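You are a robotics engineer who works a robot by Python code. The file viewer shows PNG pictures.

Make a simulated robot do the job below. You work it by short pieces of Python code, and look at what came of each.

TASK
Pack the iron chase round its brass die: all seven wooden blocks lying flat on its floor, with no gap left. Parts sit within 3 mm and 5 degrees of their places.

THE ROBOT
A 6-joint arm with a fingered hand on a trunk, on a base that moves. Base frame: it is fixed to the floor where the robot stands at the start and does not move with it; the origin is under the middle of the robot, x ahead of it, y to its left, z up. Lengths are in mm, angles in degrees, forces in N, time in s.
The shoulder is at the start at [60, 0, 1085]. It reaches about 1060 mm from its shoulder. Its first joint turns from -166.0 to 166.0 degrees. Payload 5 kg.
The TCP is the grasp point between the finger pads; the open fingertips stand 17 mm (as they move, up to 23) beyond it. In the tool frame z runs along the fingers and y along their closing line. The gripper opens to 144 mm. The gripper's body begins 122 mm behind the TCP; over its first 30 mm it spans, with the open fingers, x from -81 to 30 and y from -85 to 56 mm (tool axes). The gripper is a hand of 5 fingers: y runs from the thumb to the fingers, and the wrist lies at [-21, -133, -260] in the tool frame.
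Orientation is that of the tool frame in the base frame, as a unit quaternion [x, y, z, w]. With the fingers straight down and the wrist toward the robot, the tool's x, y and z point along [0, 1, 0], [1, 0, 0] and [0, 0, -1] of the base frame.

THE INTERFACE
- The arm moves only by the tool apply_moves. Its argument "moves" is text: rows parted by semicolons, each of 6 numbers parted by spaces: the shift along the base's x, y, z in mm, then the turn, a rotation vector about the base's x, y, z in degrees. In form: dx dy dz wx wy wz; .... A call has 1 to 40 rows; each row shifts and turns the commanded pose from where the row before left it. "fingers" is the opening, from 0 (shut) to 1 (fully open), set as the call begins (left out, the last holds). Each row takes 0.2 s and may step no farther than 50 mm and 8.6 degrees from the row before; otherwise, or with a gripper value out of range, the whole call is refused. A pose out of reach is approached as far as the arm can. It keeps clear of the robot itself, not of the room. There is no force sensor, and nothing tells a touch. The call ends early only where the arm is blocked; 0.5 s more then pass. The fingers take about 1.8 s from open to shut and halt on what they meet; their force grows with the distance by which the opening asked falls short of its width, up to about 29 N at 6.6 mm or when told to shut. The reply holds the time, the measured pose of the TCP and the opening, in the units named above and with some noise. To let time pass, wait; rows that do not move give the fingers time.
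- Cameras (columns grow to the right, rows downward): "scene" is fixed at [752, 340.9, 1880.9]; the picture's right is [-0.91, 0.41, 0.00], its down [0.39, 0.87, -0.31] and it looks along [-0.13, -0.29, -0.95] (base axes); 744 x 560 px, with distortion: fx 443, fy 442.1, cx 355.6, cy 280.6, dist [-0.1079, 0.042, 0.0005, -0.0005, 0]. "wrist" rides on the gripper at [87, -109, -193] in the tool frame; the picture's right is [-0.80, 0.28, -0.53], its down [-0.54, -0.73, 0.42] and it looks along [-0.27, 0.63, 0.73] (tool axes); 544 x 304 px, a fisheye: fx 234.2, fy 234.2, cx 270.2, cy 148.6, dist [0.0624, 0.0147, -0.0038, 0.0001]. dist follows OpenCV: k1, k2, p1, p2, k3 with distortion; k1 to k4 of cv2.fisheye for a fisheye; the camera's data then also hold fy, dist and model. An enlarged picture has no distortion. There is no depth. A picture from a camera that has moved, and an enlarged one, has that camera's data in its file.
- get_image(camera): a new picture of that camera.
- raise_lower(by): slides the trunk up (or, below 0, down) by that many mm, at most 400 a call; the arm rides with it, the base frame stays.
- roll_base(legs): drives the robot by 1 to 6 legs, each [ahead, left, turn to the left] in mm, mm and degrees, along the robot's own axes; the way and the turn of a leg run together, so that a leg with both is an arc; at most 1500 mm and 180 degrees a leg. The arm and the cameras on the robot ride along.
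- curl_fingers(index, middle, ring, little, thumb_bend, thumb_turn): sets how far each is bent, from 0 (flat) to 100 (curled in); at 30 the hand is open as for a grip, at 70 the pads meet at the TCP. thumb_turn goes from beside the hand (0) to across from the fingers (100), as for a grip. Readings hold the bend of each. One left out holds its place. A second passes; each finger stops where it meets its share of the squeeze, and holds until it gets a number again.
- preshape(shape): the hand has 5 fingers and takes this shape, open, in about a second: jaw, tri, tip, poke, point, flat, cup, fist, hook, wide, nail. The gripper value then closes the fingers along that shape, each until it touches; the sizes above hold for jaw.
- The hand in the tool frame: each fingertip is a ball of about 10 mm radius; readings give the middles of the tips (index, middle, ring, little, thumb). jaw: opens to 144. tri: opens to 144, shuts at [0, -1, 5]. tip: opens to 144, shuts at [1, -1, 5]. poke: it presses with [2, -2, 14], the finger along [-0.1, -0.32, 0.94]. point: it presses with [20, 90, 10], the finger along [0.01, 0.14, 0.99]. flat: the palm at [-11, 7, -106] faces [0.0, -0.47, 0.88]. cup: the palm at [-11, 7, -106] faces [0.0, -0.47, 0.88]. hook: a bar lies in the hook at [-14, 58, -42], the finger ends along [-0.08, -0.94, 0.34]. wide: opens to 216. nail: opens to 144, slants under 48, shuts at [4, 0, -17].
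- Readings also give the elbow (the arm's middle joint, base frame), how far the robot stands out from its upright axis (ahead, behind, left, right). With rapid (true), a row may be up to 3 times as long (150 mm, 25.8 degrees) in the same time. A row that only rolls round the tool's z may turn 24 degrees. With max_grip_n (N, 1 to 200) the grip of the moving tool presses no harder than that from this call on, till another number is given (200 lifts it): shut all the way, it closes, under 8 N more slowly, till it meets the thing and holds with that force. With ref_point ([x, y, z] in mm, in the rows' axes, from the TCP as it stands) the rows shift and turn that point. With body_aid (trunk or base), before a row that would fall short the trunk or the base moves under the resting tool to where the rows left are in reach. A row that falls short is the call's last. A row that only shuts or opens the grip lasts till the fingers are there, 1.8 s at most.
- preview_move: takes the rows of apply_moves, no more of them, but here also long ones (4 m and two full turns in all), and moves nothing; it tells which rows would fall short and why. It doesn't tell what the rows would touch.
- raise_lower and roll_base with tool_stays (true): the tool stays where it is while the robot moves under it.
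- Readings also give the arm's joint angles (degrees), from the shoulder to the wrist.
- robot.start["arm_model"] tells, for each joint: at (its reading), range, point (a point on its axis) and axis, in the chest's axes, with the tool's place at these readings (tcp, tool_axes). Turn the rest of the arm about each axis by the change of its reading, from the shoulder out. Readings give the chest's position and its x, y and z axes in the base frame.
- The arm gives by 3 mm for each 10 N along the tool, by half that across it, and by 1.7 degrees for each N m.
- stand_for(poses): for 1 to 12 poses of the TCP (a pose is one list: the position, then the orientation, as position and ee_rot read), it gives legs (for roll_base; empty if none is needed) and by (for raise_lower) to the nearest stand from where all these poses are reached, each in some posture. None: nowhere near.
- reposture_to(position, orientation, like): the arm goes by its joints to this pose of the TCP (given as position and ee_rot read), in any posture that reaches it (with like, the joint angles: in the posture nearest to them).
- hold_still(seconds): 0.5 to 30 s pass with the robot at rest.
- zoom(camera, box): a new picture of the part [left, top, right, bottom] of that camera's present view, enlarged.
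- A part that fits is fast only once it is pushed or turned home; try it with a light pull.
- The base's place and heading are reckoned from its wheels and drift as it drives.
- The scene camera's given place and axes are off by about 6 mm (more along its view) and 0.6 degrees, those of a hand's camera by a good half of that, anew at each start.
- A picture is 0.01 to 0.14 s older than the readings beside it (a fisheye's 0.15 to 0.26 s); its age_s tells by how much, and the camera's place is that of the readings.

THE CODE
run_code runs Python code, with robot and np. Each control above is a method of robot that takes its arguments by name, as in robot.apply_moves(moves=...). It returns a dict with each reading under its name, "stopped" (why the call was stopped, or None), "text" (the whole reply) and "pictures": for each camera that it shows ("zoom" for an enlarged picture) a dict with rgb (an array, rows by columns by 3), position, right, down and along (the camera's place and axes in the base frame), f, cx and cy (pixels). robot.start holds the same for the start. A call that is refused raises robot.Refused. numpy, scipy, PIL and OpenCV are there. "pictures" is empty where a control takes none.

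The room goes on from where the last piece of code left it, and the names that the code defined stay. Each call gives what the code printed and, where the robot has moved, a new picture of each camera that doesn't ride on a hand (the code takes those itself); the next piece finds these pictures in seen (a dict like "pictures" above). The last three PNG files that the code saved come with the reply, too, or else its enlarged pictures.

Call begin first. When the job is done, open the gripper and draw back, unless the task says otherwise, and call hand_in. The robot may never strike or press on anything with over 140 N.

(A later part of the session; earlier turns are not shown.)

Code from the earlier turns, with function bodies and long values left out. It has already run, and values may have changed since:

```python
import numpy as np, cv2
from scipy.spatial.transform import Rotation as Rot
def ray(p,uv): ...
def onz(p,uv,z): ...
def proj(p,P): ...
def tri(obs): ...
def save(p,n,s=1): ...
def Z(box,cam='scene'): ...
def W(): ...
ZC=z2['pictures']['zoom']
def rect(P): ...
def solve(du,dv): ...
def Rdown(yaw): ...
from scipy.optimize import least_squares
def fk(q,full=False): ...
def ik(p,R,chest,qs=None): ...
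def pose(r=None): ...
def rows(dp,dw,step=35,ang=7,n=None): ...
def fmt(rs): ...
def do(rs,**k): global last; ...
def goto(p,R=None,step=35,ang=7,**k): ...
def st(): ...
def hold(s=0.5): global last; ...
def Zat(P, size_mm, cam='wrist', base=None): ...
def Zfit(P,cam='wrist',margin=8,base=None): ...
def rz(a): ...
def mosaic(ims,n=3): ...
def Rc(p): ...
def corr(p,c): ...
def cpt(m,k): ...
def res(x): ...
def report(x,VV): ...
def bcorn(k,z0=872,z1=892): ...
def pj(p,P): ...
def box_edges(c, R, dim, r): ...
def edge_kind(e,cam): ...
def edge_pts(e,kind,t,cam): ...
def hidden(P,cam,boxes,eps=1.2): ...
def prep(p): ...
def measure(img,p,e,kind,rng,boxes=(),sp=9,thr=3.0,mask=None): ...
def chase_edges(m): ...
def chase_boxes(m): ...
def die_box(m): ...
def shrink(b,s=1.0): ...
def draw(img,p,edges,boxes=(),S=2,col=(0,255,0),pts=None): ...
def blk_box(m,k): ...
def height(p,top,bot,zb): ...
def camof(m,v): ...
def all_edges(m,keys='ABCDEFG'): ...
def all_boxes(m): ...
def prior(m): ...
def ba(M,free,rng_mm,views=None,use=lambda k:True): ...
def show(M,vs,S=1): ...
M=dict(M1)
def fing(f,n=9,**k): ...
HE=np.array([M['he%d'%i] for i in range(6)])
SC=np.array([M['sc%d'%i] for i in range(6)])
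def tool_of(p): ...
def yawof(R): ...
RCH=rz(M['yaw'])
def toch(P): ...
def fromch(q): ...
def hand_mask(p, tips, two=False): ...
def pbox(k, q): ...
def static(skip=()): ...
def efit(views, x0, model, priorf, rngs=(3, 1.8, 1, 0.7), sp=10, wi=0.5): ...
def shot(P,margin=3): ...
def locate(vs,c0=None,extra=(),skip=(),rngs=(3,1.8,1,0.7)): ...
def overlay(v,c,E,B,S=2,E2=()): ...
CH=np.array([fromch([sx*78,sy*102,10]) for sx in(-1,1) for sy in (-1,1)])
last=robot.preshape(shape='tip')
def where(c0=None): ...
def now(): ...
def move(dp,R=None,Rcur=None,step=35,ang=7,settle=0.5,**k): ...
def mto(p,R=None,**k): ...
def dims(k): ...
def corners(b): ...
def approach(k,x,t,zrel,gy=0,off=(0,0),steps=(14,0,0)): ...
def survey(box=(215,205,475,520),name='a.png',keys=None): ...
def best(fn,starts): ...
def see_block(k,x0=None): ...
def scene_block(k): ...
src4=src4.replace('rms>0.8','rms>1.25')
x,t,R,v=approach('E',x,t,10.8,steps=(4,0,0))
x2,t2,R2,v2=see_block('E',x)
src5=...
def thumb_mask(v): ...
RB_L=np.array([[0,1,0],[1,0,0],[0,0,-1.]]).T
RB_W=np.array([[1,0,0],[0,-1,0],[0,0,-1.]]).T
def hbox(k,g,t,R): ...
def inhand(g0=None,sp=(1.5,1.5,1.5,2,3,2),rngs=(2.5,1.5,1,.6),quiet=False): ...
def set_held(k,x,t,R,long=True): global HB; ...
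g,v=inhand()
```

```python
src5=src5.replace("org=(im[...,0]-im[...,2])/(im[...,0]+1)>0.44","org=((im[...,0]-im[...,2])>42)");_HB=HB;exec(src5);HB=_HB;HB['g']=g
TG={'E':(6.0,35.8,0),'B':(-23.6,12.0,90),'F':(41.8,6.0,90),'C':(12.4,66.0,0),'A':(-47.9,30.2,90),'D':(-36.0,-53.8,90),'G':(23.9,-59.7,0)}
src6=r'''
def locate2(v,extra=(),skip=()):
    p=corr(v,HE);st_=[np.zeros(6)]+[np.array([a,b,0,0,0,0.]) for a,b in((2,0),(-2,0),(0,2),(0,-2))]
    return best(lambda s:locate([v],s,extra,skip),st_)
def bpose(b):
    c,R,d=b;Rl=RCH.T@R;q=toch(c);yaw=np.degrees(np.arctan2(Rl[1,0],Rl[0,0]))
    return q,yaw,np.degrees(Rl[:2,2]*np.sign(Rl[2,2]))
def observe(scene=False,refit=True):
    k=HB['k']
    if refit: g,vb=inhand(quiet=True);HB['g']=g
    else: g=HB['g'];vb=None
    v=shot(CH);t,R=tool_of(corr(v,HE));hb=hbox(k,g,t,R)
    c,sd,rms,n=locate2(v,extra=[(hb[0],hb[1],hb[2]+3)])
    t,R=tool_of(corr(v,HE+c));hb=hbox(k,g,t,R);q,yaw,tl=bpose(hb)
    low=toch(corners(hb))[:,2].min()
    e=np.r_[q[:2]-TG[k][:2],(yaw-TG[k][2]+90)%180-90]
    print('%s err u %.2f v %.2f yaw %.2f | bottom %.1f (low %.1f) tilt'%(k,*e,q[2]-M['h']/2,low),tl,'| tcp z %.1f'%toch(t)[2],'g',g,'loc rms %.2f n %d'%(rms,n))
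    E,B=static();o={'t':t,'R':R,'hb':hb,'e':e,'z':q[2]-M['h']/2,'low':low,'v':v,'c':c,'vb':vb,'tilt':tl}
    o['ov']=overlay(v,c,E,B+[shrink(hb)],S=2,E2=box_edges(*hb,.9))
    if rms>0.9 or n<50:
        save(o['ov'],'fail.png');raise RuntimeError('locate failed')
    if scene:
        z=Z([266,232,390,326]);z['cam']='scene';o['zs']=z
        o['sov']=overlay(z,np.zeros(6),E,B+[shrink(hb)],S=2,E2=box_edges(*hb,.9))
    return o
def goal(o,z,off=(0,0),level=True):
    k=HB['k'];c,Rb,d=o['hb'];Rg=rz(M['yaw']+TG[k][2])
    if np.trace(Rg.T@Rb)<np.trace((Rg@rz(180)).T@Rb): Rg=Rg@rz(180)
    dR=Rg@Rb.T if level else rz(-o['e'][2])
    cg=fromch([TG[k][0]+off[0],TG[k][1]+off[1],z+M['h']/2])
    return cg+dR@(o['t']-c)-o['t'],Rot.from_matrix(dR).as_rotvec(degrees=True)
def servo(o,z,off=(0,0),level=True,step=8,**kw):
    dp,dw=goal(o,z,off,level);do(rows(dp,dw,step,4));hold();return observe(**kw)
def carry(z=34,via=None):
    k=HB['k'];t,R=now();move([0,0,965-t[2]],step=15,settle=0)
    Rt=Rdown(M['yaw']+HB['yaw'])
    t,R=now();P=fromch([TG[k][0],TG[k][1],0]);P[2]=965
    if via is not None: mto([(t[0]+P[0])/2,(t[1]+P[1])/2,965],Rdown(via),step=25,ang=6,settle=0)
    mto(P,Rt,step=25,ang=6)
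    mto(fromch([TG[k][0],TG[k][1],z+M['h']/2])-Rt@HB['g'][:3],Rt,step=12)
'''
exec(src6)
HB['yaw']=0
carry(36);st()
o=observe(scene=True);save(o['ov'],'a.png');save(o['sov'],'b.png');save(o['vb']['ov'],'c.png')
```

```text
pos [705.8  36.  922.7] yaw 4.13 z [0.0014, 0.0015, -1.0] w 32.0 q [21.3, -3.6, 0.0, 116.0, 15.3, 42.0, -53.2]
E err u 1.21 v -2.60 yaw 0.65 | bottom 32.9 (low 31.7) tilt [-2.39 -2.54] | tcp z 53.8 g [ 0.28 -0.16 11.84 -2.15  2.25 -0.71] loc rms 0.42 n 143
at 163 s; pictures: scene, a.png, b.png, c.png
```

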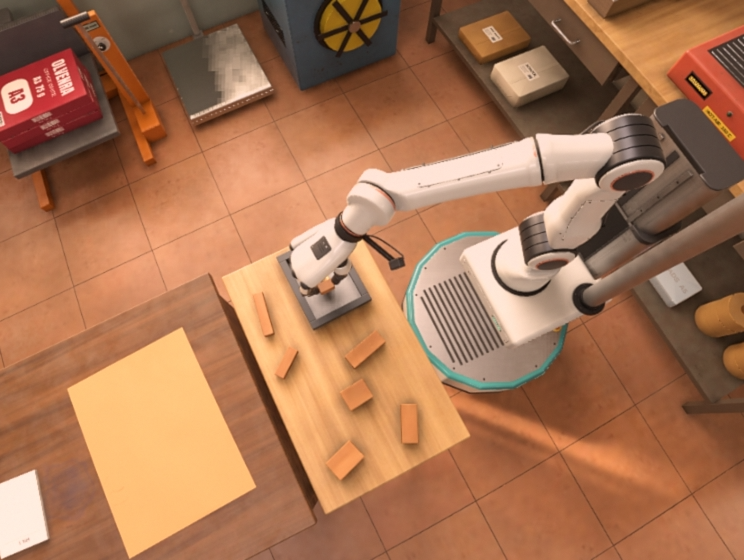

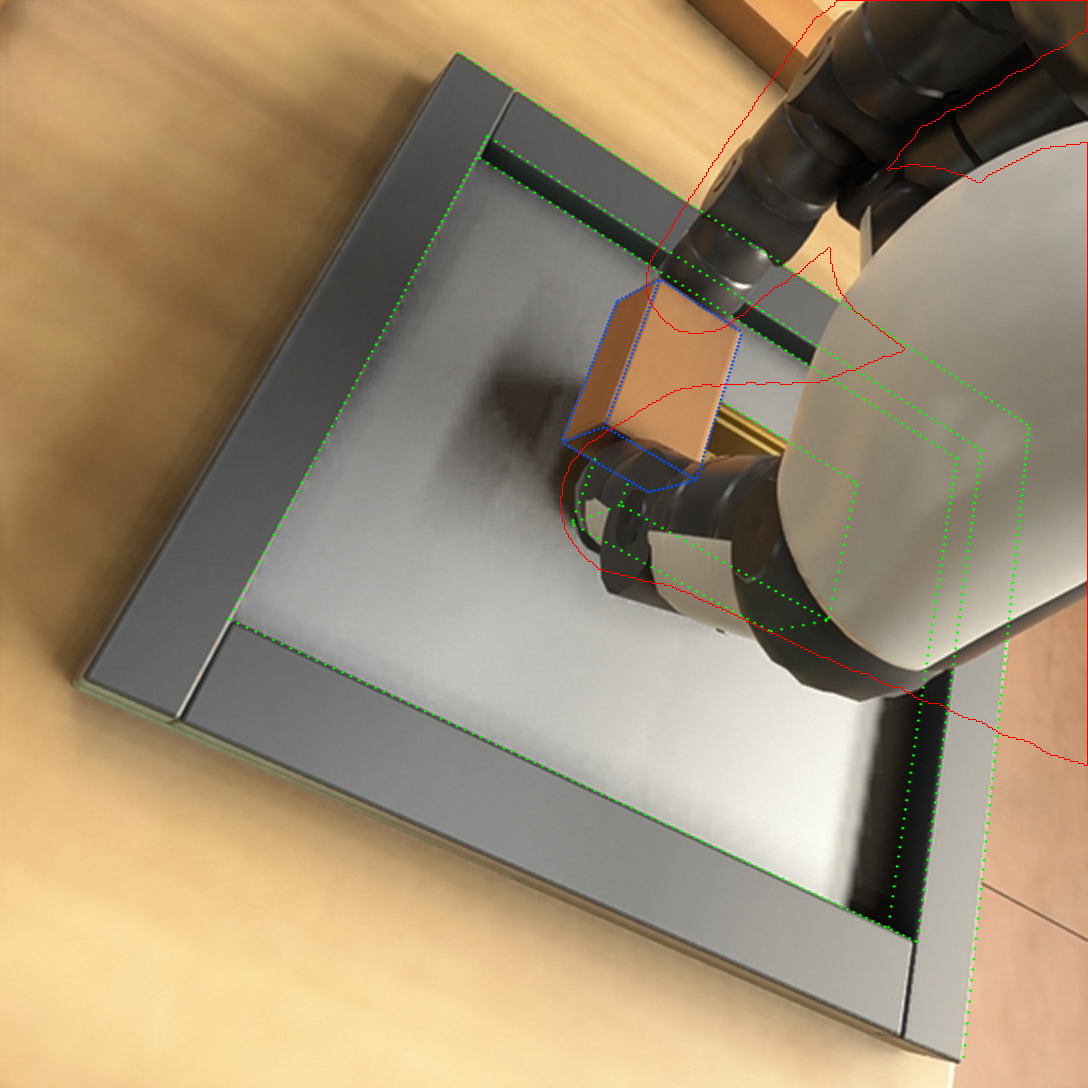

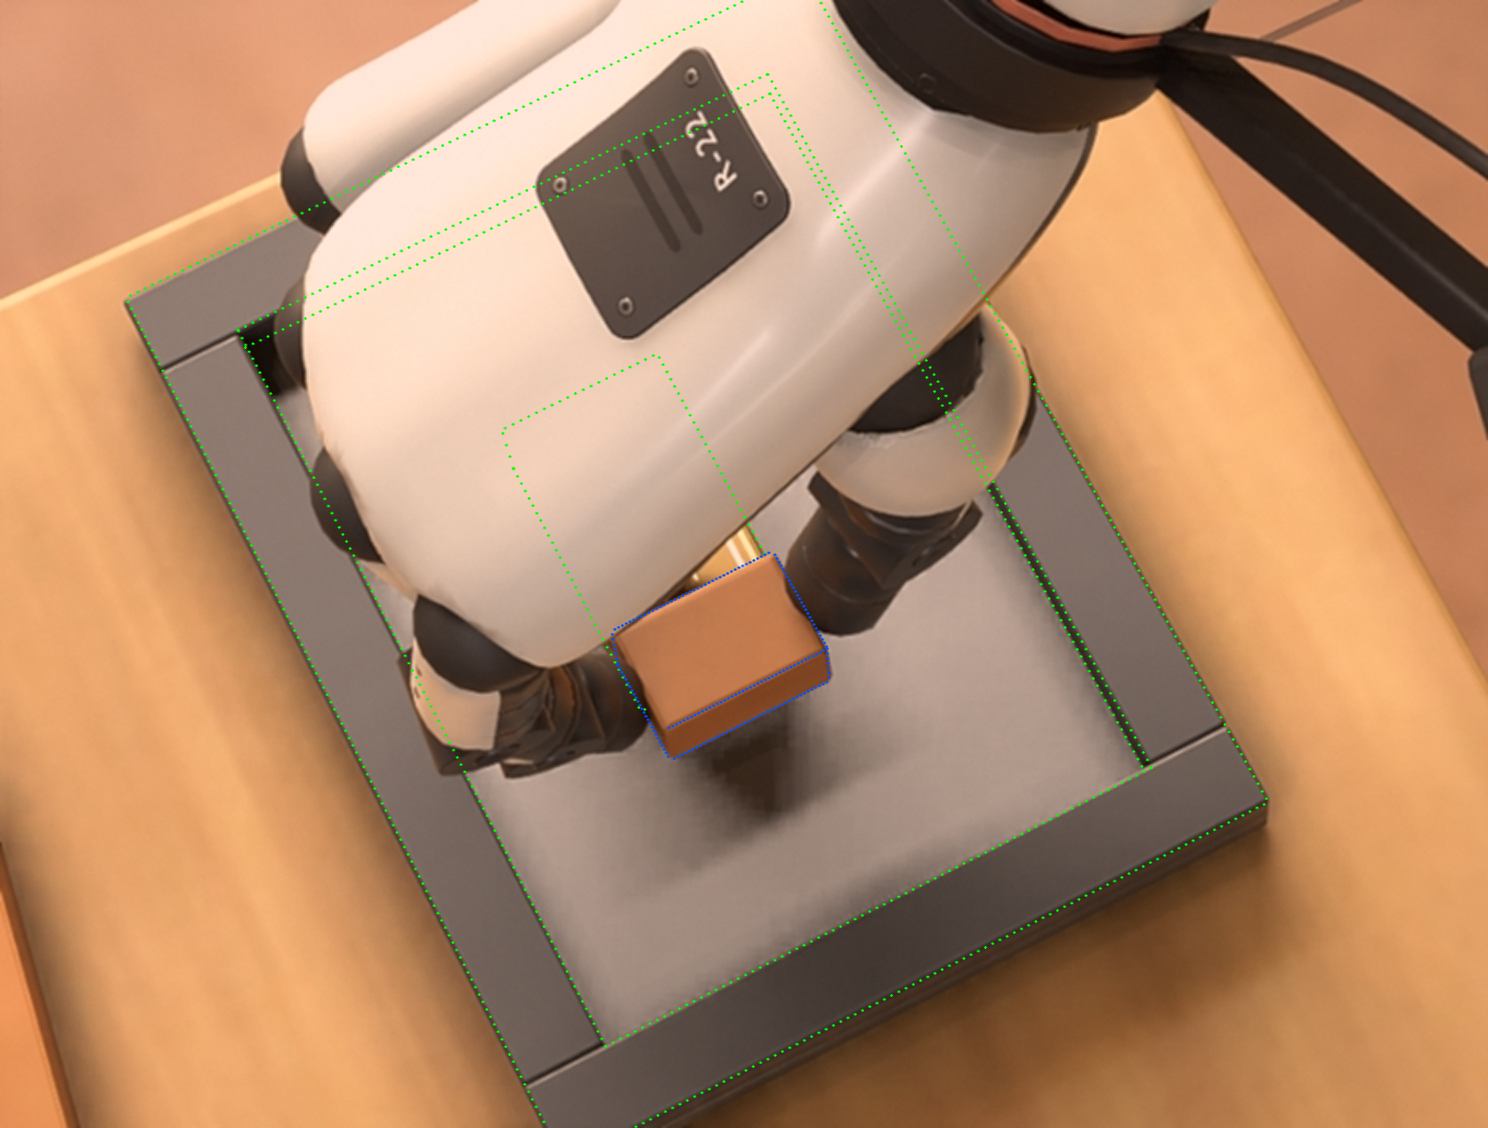

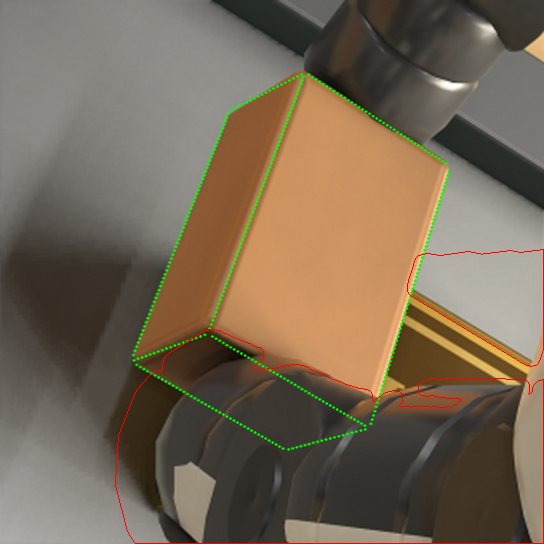

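```python
E_,B_=static()
r_=efit([ZC],np.zeros(6),lambda x:[(corr(ZC,SC+x),E_,B_)],lambda x:x/[.5,.5,1,.02,.02,.1],rngs=(1,.7));print(r_)
SCc=r_[0]
src7=r'''
def scene_mask(z):
    im=prep(z);org=(((im[...,0]-im[...,1])/(im[...,0]+1)>0.31)&((im[...,0]-im[...,2])>60)).astype(np.uint8)
    org=cv2.morphologyEx(org,cv2.MORPH_OPEN,np.ones((3,3),np.uint8))
    return ~cv2.dilate(org,cv2.getStructuringElement(cv2.MORPH_ELLIPSE,(9,9))).astype(bool)
def observe(scene=True,sp=(1,1,1,1.5,2,1.5)):
    k=HB['k'];g0=HB['g'];g,vb=inhand(quiet=True,sp=sp)
    v=shot(CH);t,R=tool_of(corr(v,HE));hb=hbox(k,g,t,R)
    c,sd,rms,n=locate2(v,extra=[(hb[0],hb[1],hb[2]+3)])
    E,B=static();o={};g1=g.copy()
    if scene:
        z=Z([266,232,390,326]);z['cam']='scene';z['mask']=scene_mask(z);ps=corr(z,SC+SCc)
        def mod(x):
            p=corr(v,HE+x[:6]);t,R=tool_of(p);hb=hbox(k,x[6:],t,R);be=box_edges(*hb,.9)
            pb=dict(p,f=vb['f'],cx=vb['cx'],cy=vb['cy'])
            return [(p,E,B+[(hb[0],hb[1],hb[2]+3)]),(pb,be,B),(ps,be,B)]
        x,sd,rms2,n2=efit([v,vb,z],np.r_[c,g],mod,lambda x:np.r_[x[:6]/[1.5,1.5,1.5,.12,.12,.12],(x[6:]-g0)/np.array(sp)],rngs=(1.5,1,.7))
        c,g=x[:6],x[6:]
    HB['g']=g
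    t,R=tool_of(corr(v,HE+c));hb=hbox(k,g,t,R);q,yaw,tl=bpose(hb)
    low=toch(corners(hb))[:,2].min()
    e=np.r_[q[:2]-TG[k][:2],(yaw-TG[k][2]+90)%180-90]
    print('%s err u %.2f v %.2f yaw %.2f | bottom %.1f (low %.1f) tilt'%(k,*e,q[2]-M['h']/2,low),tl,'| tcp z %.1f'%toch(t)[2],'g',g,'dg',(g-g1)[:3],'rms %.2f n %d'%(rms,n))
    o={'t':t,'R':R,'hb':hb,'e':e,'z':q[2]-M['h']/2,'low':low,'v':v,'c':c,'vb':vb,'tilt':tl}
    o['ov']=overlay(v,c,E,B+[shrink(hb)],S=2,E2=box_edges(*hb,.9))
    o['bov']=overlay(vb,c,E,B+[shrink(hb)],S=2,E2=box_edges(*hb,.9))
    if scene:
        z2=dict(z);del z2['mask'];o['zs']=z
        o['sov']=overlay(z2,SCc,E,B+[shrink(hb)],S=2,E2=box_edges(*hb,.9))
    if rms>0.9 or n<50:
        save(o['ov'],'fail.png');raise RuntimeError('locate failed')
    return o
def pics(o): save(o['ov'],'a.png');save(o['sov'],'b.png');save(o['bov'],'c.png')
'''
exec(src7)
o=observe();o=observe()
o=servo(o,27,off=(0,2));o=servo(o,14,off=(0,2));pics(o)
```

```text
(array([-0.03,  0.17,  0.02, -0.  , -0.  ,  0.12]), array([0.3 , 0.3 , 0.57, 0.02, 0.02, 0.05]), np.float64(0.42646514340374786), 335)
E err u 1.20 v -2.47 yaw 0.77 | bottom 32.9 (low 31.6) tilt [-2.62 -2.46] | tcp z 53.8 g [ 0.29 -0.17 11.83 -2.38  2.22 -0.83] dg [ 0.1  -0.14 -0.23] rms 0.42 n 143
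E err u 1.21 v -2.47 yaw 0.79 | bottom 32.9 (low 31.6) tilt [-2.68 -2.46] | tcp z 53.8 g [ 0.29 -0.17 11.83 -2.45  2.22 -0.86] dg [ 0.1  -0.15 -0.23] rms 0.42 n 143
E err u 1.10 v 1.82 yaw -1.00 | bottom 28.7 (low 27.7) tilt [2.94 0.14] | tcp z 49.4 g [ 0.44 -0.18 11.66  0.38  1.92  0.13] dg [ 0.46 -0.69 -1.07] rms 0.39 n 178
E err u 0.37 v 2.82 yaw 0.93 | bottom 15.0 (low 14.2) tilt [-2.63 -0.4 ] | tcp z 36.1 g [ 0.24 -0.02 12.02 -2.12  2.26 -0.69] dg [ 0.04 -0.04 -0.08] rms 0.43 n 176
at 166 s; pictures: scene, a.png, b.png, c.png
```

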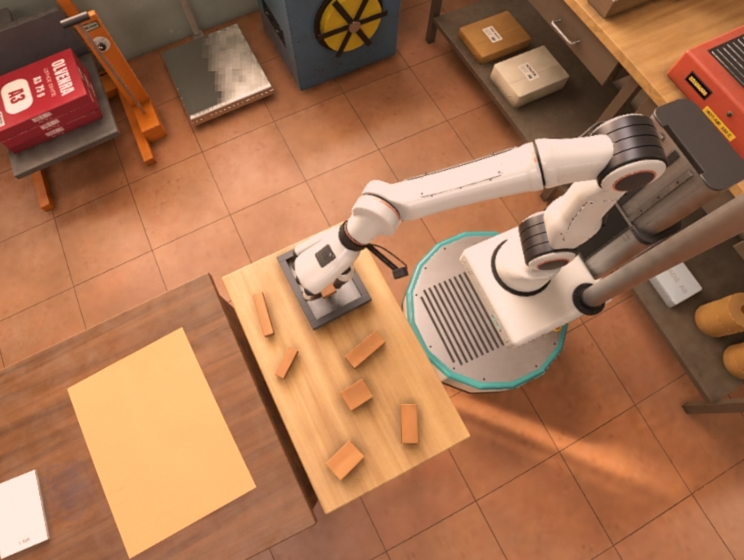

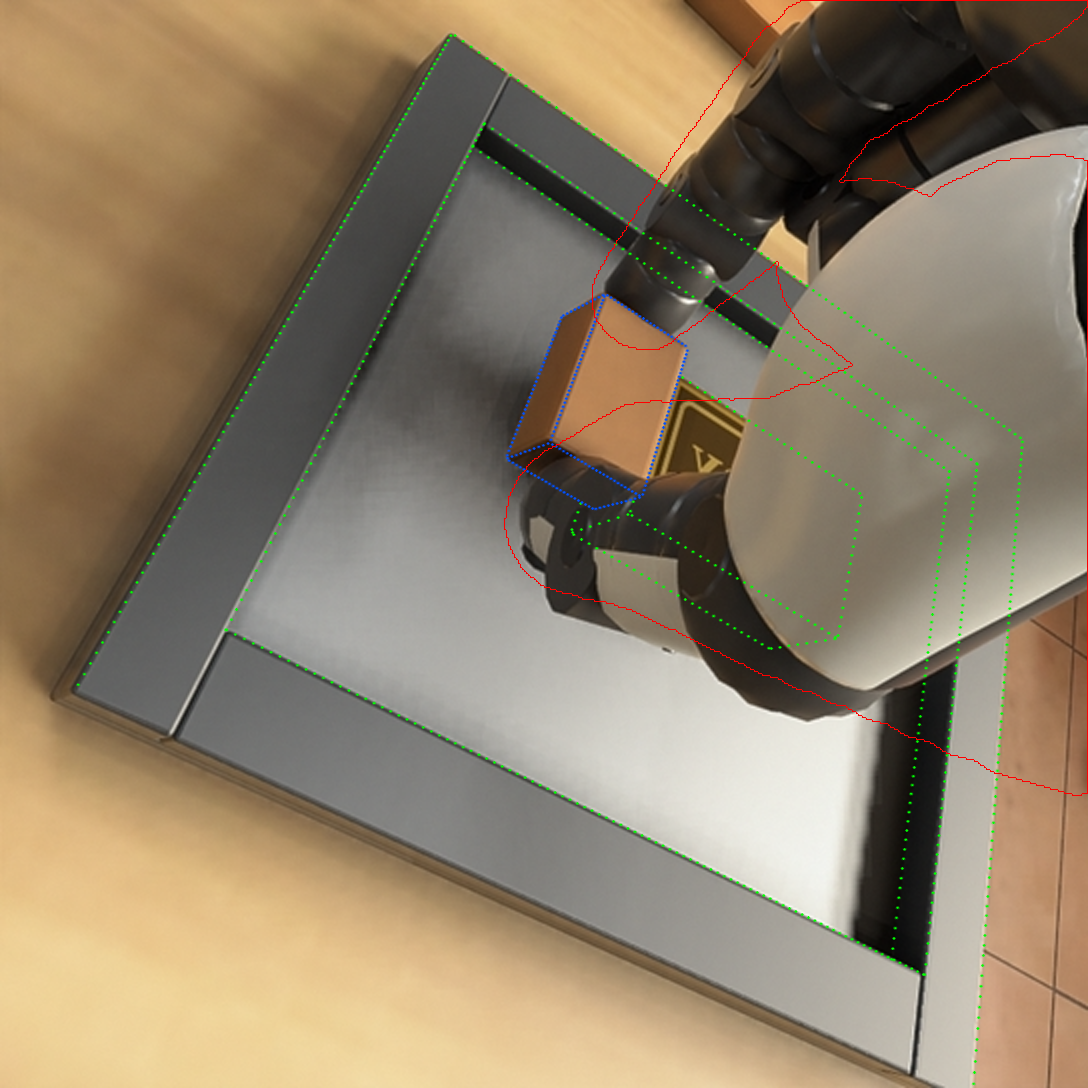

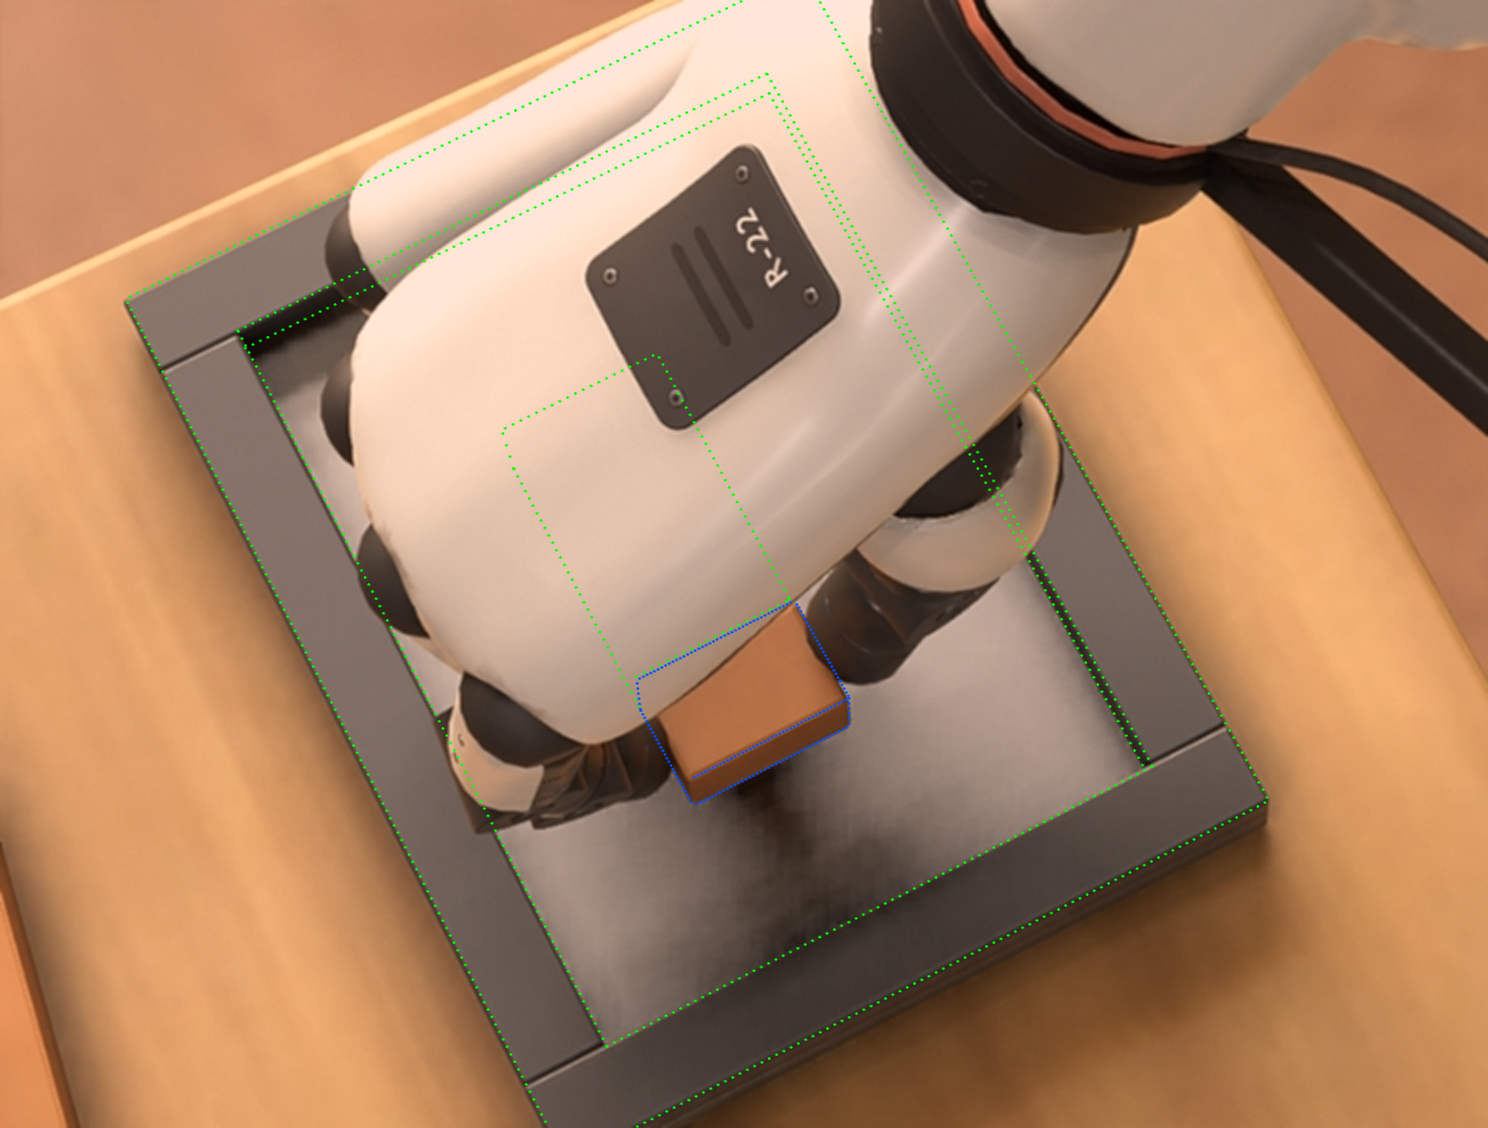

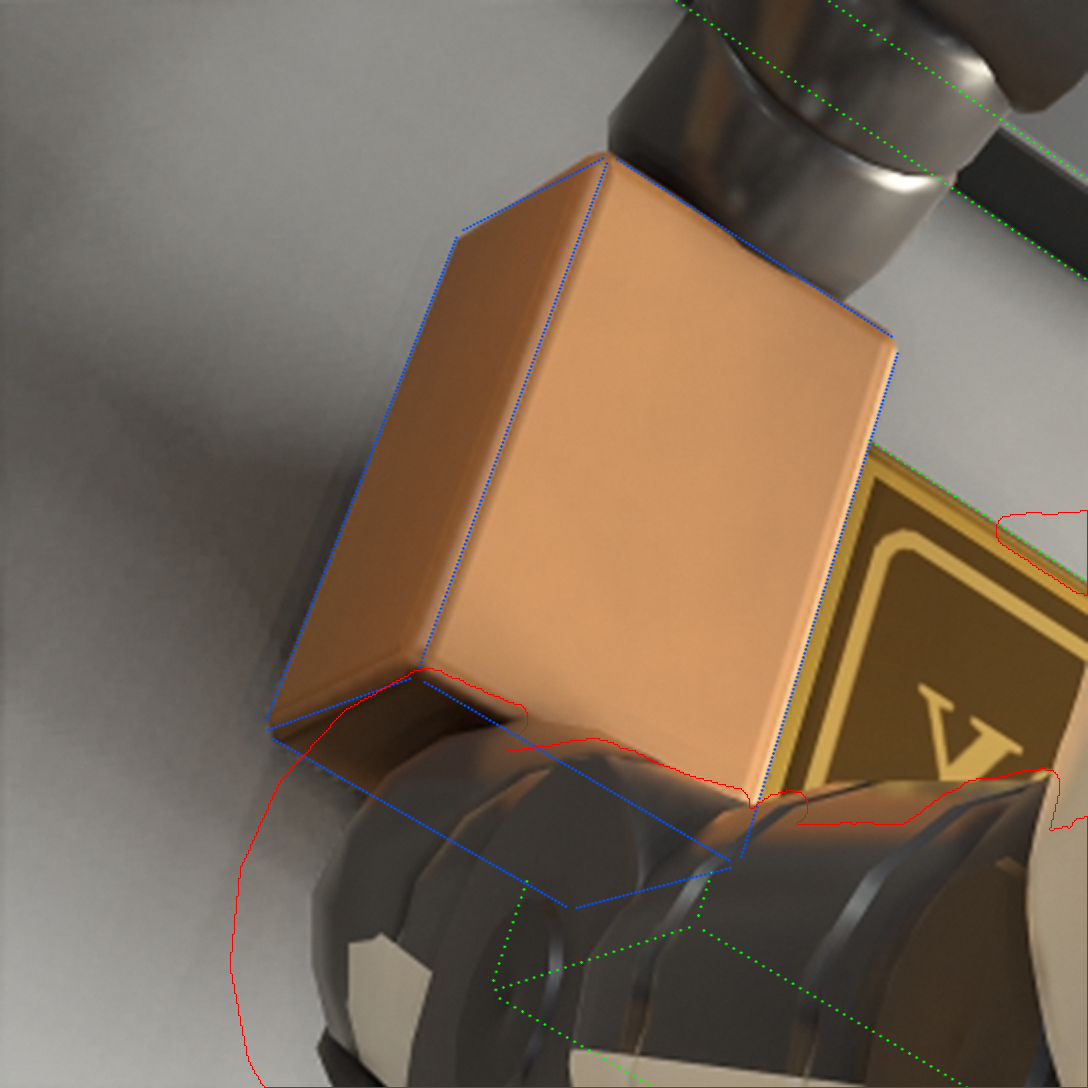

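```python
def goal(o,z,off=(0,0),level=False):
    k=HB['k'];c,Rb,d=o['hb']
    Rt=Rdown(yawof(o['R']));tl=HB.get('comp',np.zeros(3))
    Rt=Rt@Rot.from_rotvec(-np.radians(tl)).as_matrix()
    Rb2=Rt@o['R'].T@Rb;yb=np.degrees(np.arctan2(Rb2[1,0],Rb2[0,0]));ey=(yb-M['yaw']-TG[k][2]+90)%180-90
    dR=rz(-ey)@Rt@o['R'].T
    cg=fromch([TG[k][0]+off[0],TG[k][1]+off[1],z+M['h']/2])
    return cg+dR@(o['t']-c)-o['t'],Rot.from_matrix(dR).as_rotvec(degrees=True)
def servo(o,z,off=(0,0),step=8,**kw):
    dp,dw=goal(o,z,off);do(rows(dp,dw,step,4));hold();return observe(**kw)
HB['g'][3:]=[0.5,1,0.3]
SP=(.7,.7,.7,.15,.3,.4)
o=observe(sp=SP)
o=servo(o,6,off=(0,1.5),sp=SP)
o=servo(o,1.5,off=(0,0.7),sp=SP);pics(o)
```

```text
E err u 0.32 v 2.95 yaw -0.09 | bottom 15.3 (low 15.2) tilt [-0.17  0.32] | tcp z 36.0 g [ 0.41 -0.11 11.69  0.36  1.57  0.28] dg [0.01 0.05 0.02] rms 0.43 n 175
E err u -0.27 v 2.27 yaw 0.25 | bottom 4.6 (low 4.3) tilt [ 0.35 -1.05] | tcp z 25.1 g [ 0.5  -0.24 11.46  0.28  1.25 -0.01] dg [ 0.09 -0.08 -0.17] rms 0.45 n 132
E err u 1.47 v -0.37 yaw 0.10 | bottom 0.2 (low 0.1) tilt [ 0.33 -0.37] | tcp z 21.7 g [ 0.32  0.28 12.37  0.22  0.44  0.12] dg [ 0.08 -0.11 -0.18] rms 0.45 n 132
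at 168 s; pictures: scene, a.png, b.png, c.png
```

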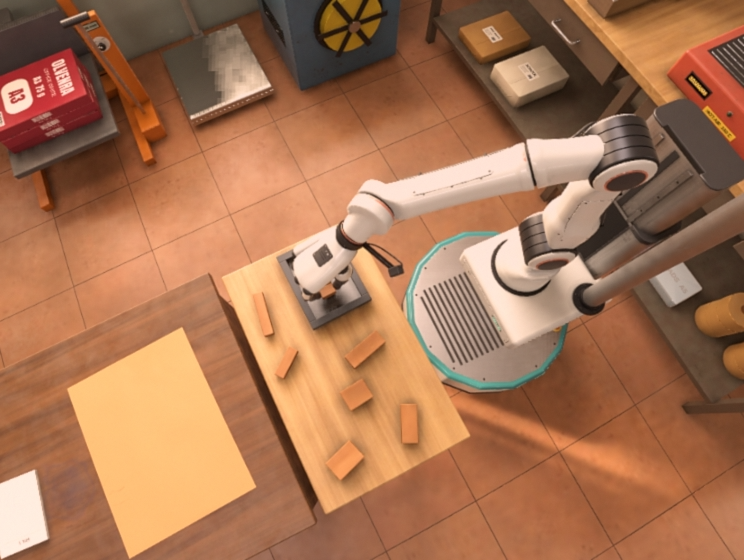

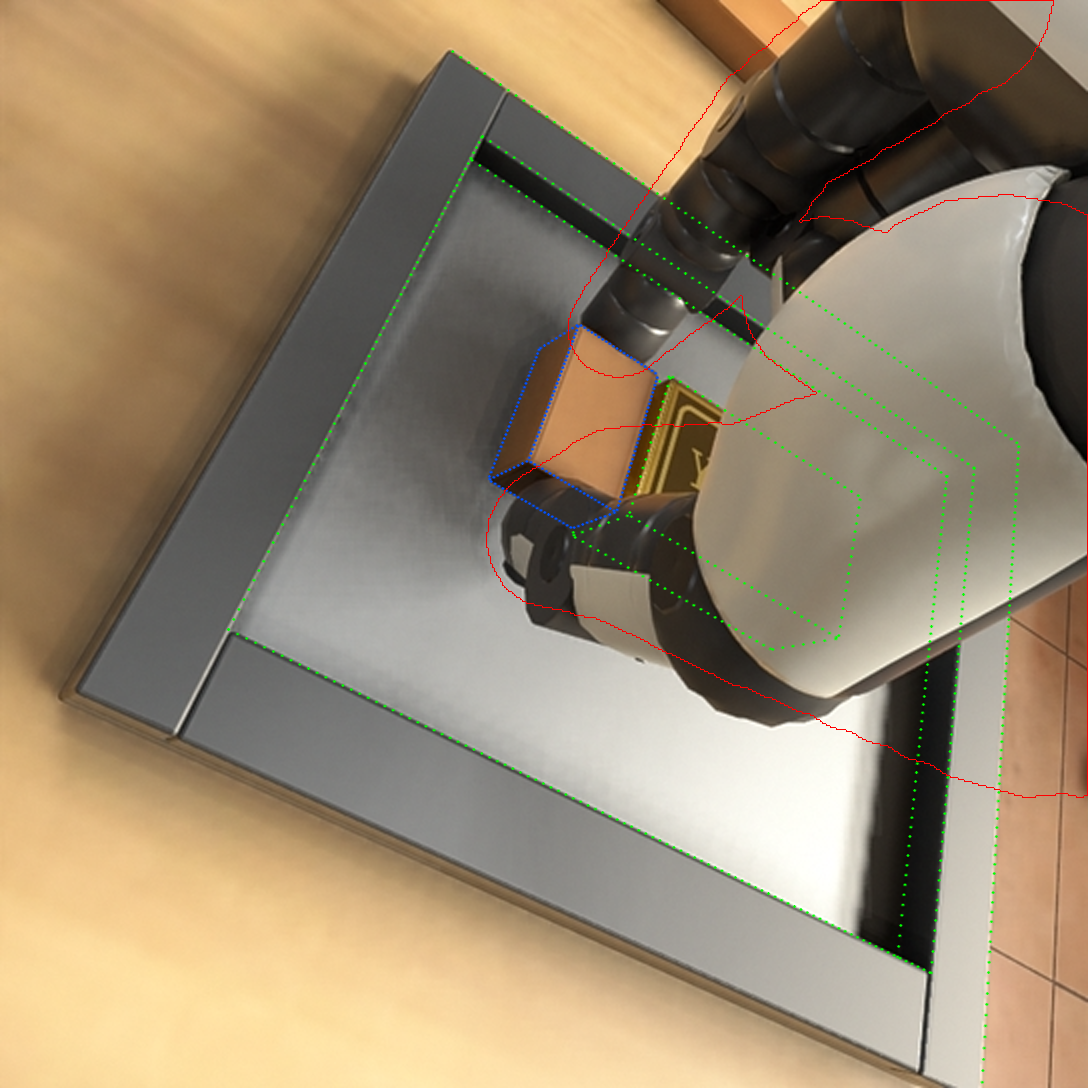

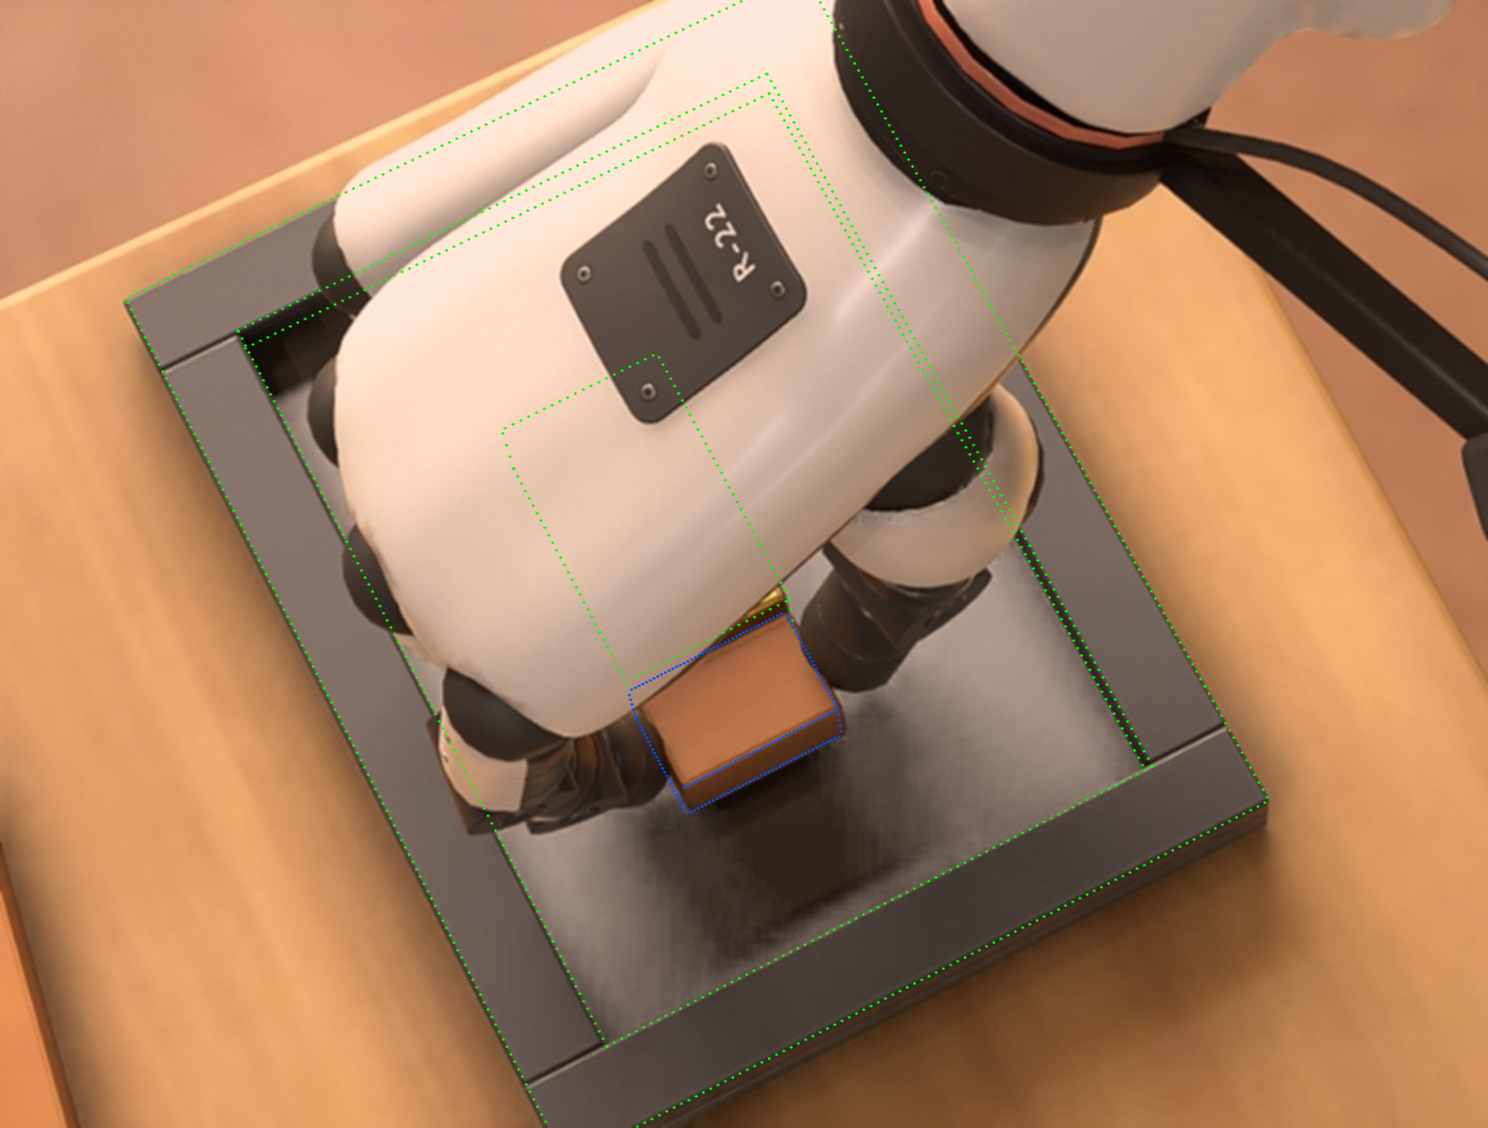

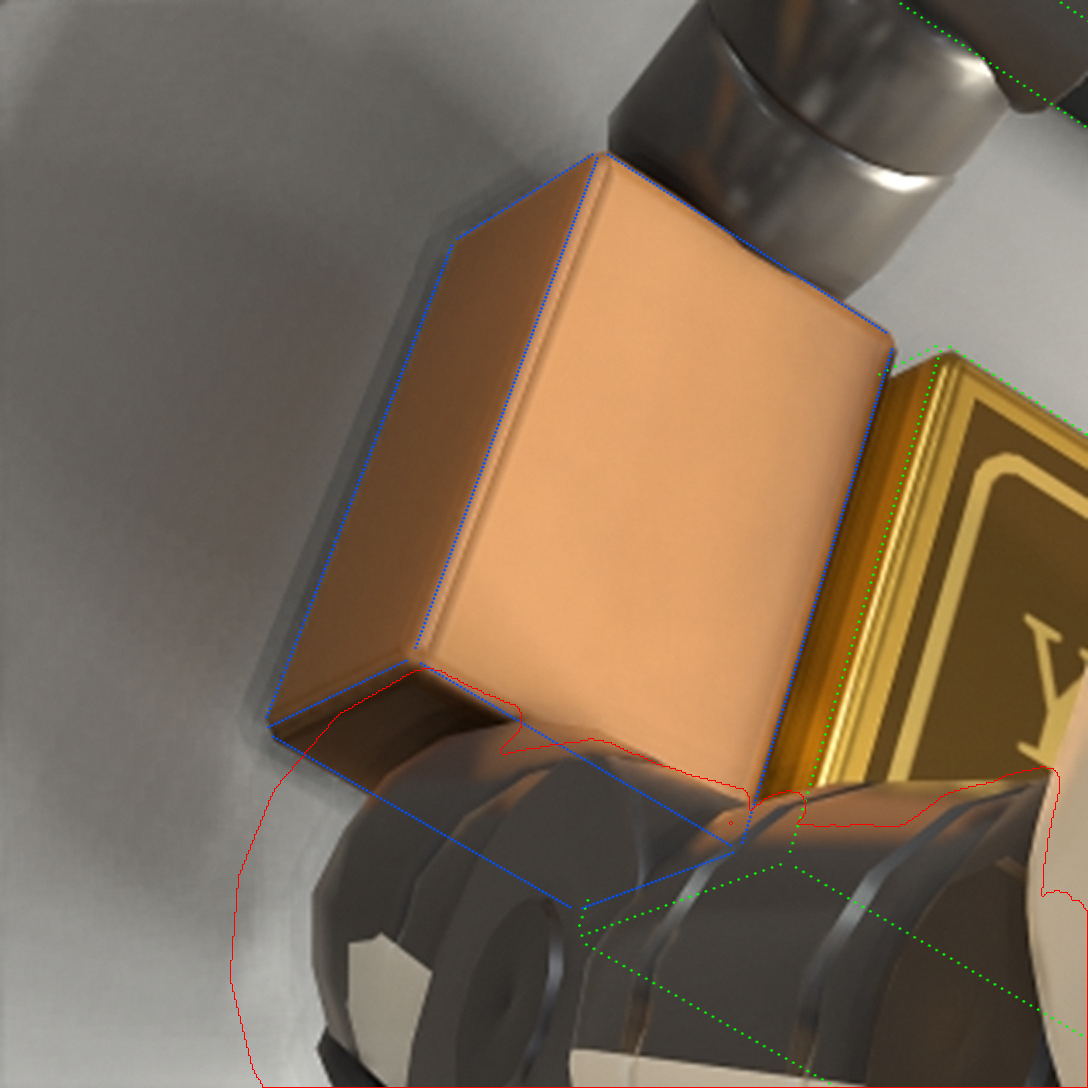

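```python
M.update(da=34.95,db=58.8,dv=-5.88,du=5.9,dyaw=0.)
def efit(views,x0,model,priorf,rngs=(3,1.8,1,0.7),sp=10,wi=.4):
    x=np.array(x0,float)
    for rm in rngs:
        data=[]
        for vi,(v,(p,E,B)) in enumerate(zip(views,model(x))):
            img=prep(v)
            for i,e in enumerate(E):
                kind=edge_kind(e,p['position'])
                if kind is None: continue
                ppm=p['f']/max(50,((e[0]+e[1])/2-p['position'])@p['along'])
                mk=v.get('mask') if ('mask2' not in v or i<12) else v['mask2']
                r_=measure(img,p,e,kind,max(2.0,rm*ppm),B,sp=sp,mask=mk)
                if r_ is not None: data.append((vi,i,kind,*r_,(1 if kind=='s' else wi)/np.sqrt(max(1,len(r_[0])/6))/np.hypot(.45,.2*ppm)))
        sc=max(1.0,rm*2)
        def f(x):
            mm=model(x);out=[wt*((pj(mm[vi][0],edge_pts(mm[vi][1][i],kind,t,mm[vi][0]['position']))-uv)@nr) for vi,i,kind,t,uv,nr,wt in data]
            out=np.concatenate(out) if out else np.zeros(0)
            return np.r_[np.sign(out)*sc*np.sqrt(np.log1p((out/sc)**2)),priorf(x)]
        s=least_squares(lambda d:f(x+d),np.zeros(len(x)),max_nfev=8);x=x+s.x
    sd=np.sqrt(np.abs(np.diag(np.linalg.pinv(s.jac.T@s.jac))))
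    return x,sd,np.sqrt(np.mean(s.fun**2)),len(s.fun)
src7=src7.replace("return [(p,E,B+[(hb[0],hb[1],hb[2]+3)]),(pb,be,B),(ps,be,B)]","return [(p,E,B+[(hb[0],hb[1],hb[2]+3)]),(pb,be+E,B+[shrink(hb,.5)]),(ps,be,B)]").replace("E,B=static();o={};g1=g.copy()","E,B=static();o={};g1=g.copy();vb['mask2']=hand_mask(corr(vb,HE),vb['tips'])")
exec(src7)
o=observe(sp=SP);o=observe(sp=SP)
pics(o)
```

```text
E err u 1.12 v 2.05 yaw 0.08 | bottom 1.0 (low 0.9) tilt [0.53 0.09] | tcp z 22.7 g [ 0.23  0.42 12.62  0.21  0.34  0.13] dg [-0.08  0.16  0.23] rms 0.38 n 127
E err u 1.13 v 2.07 yaw 0.09 | bottom 1.0 (low 0.8) tilt [0.52 0.2 ] | tcp z 22.7 g [ 0.21  0.43 12.66  0.19  0.23  0.13] dg [-0.04  0.09  0.14] rms 0.37 n 128
at 168 s; pictures: a.png, b.png, c.png
```

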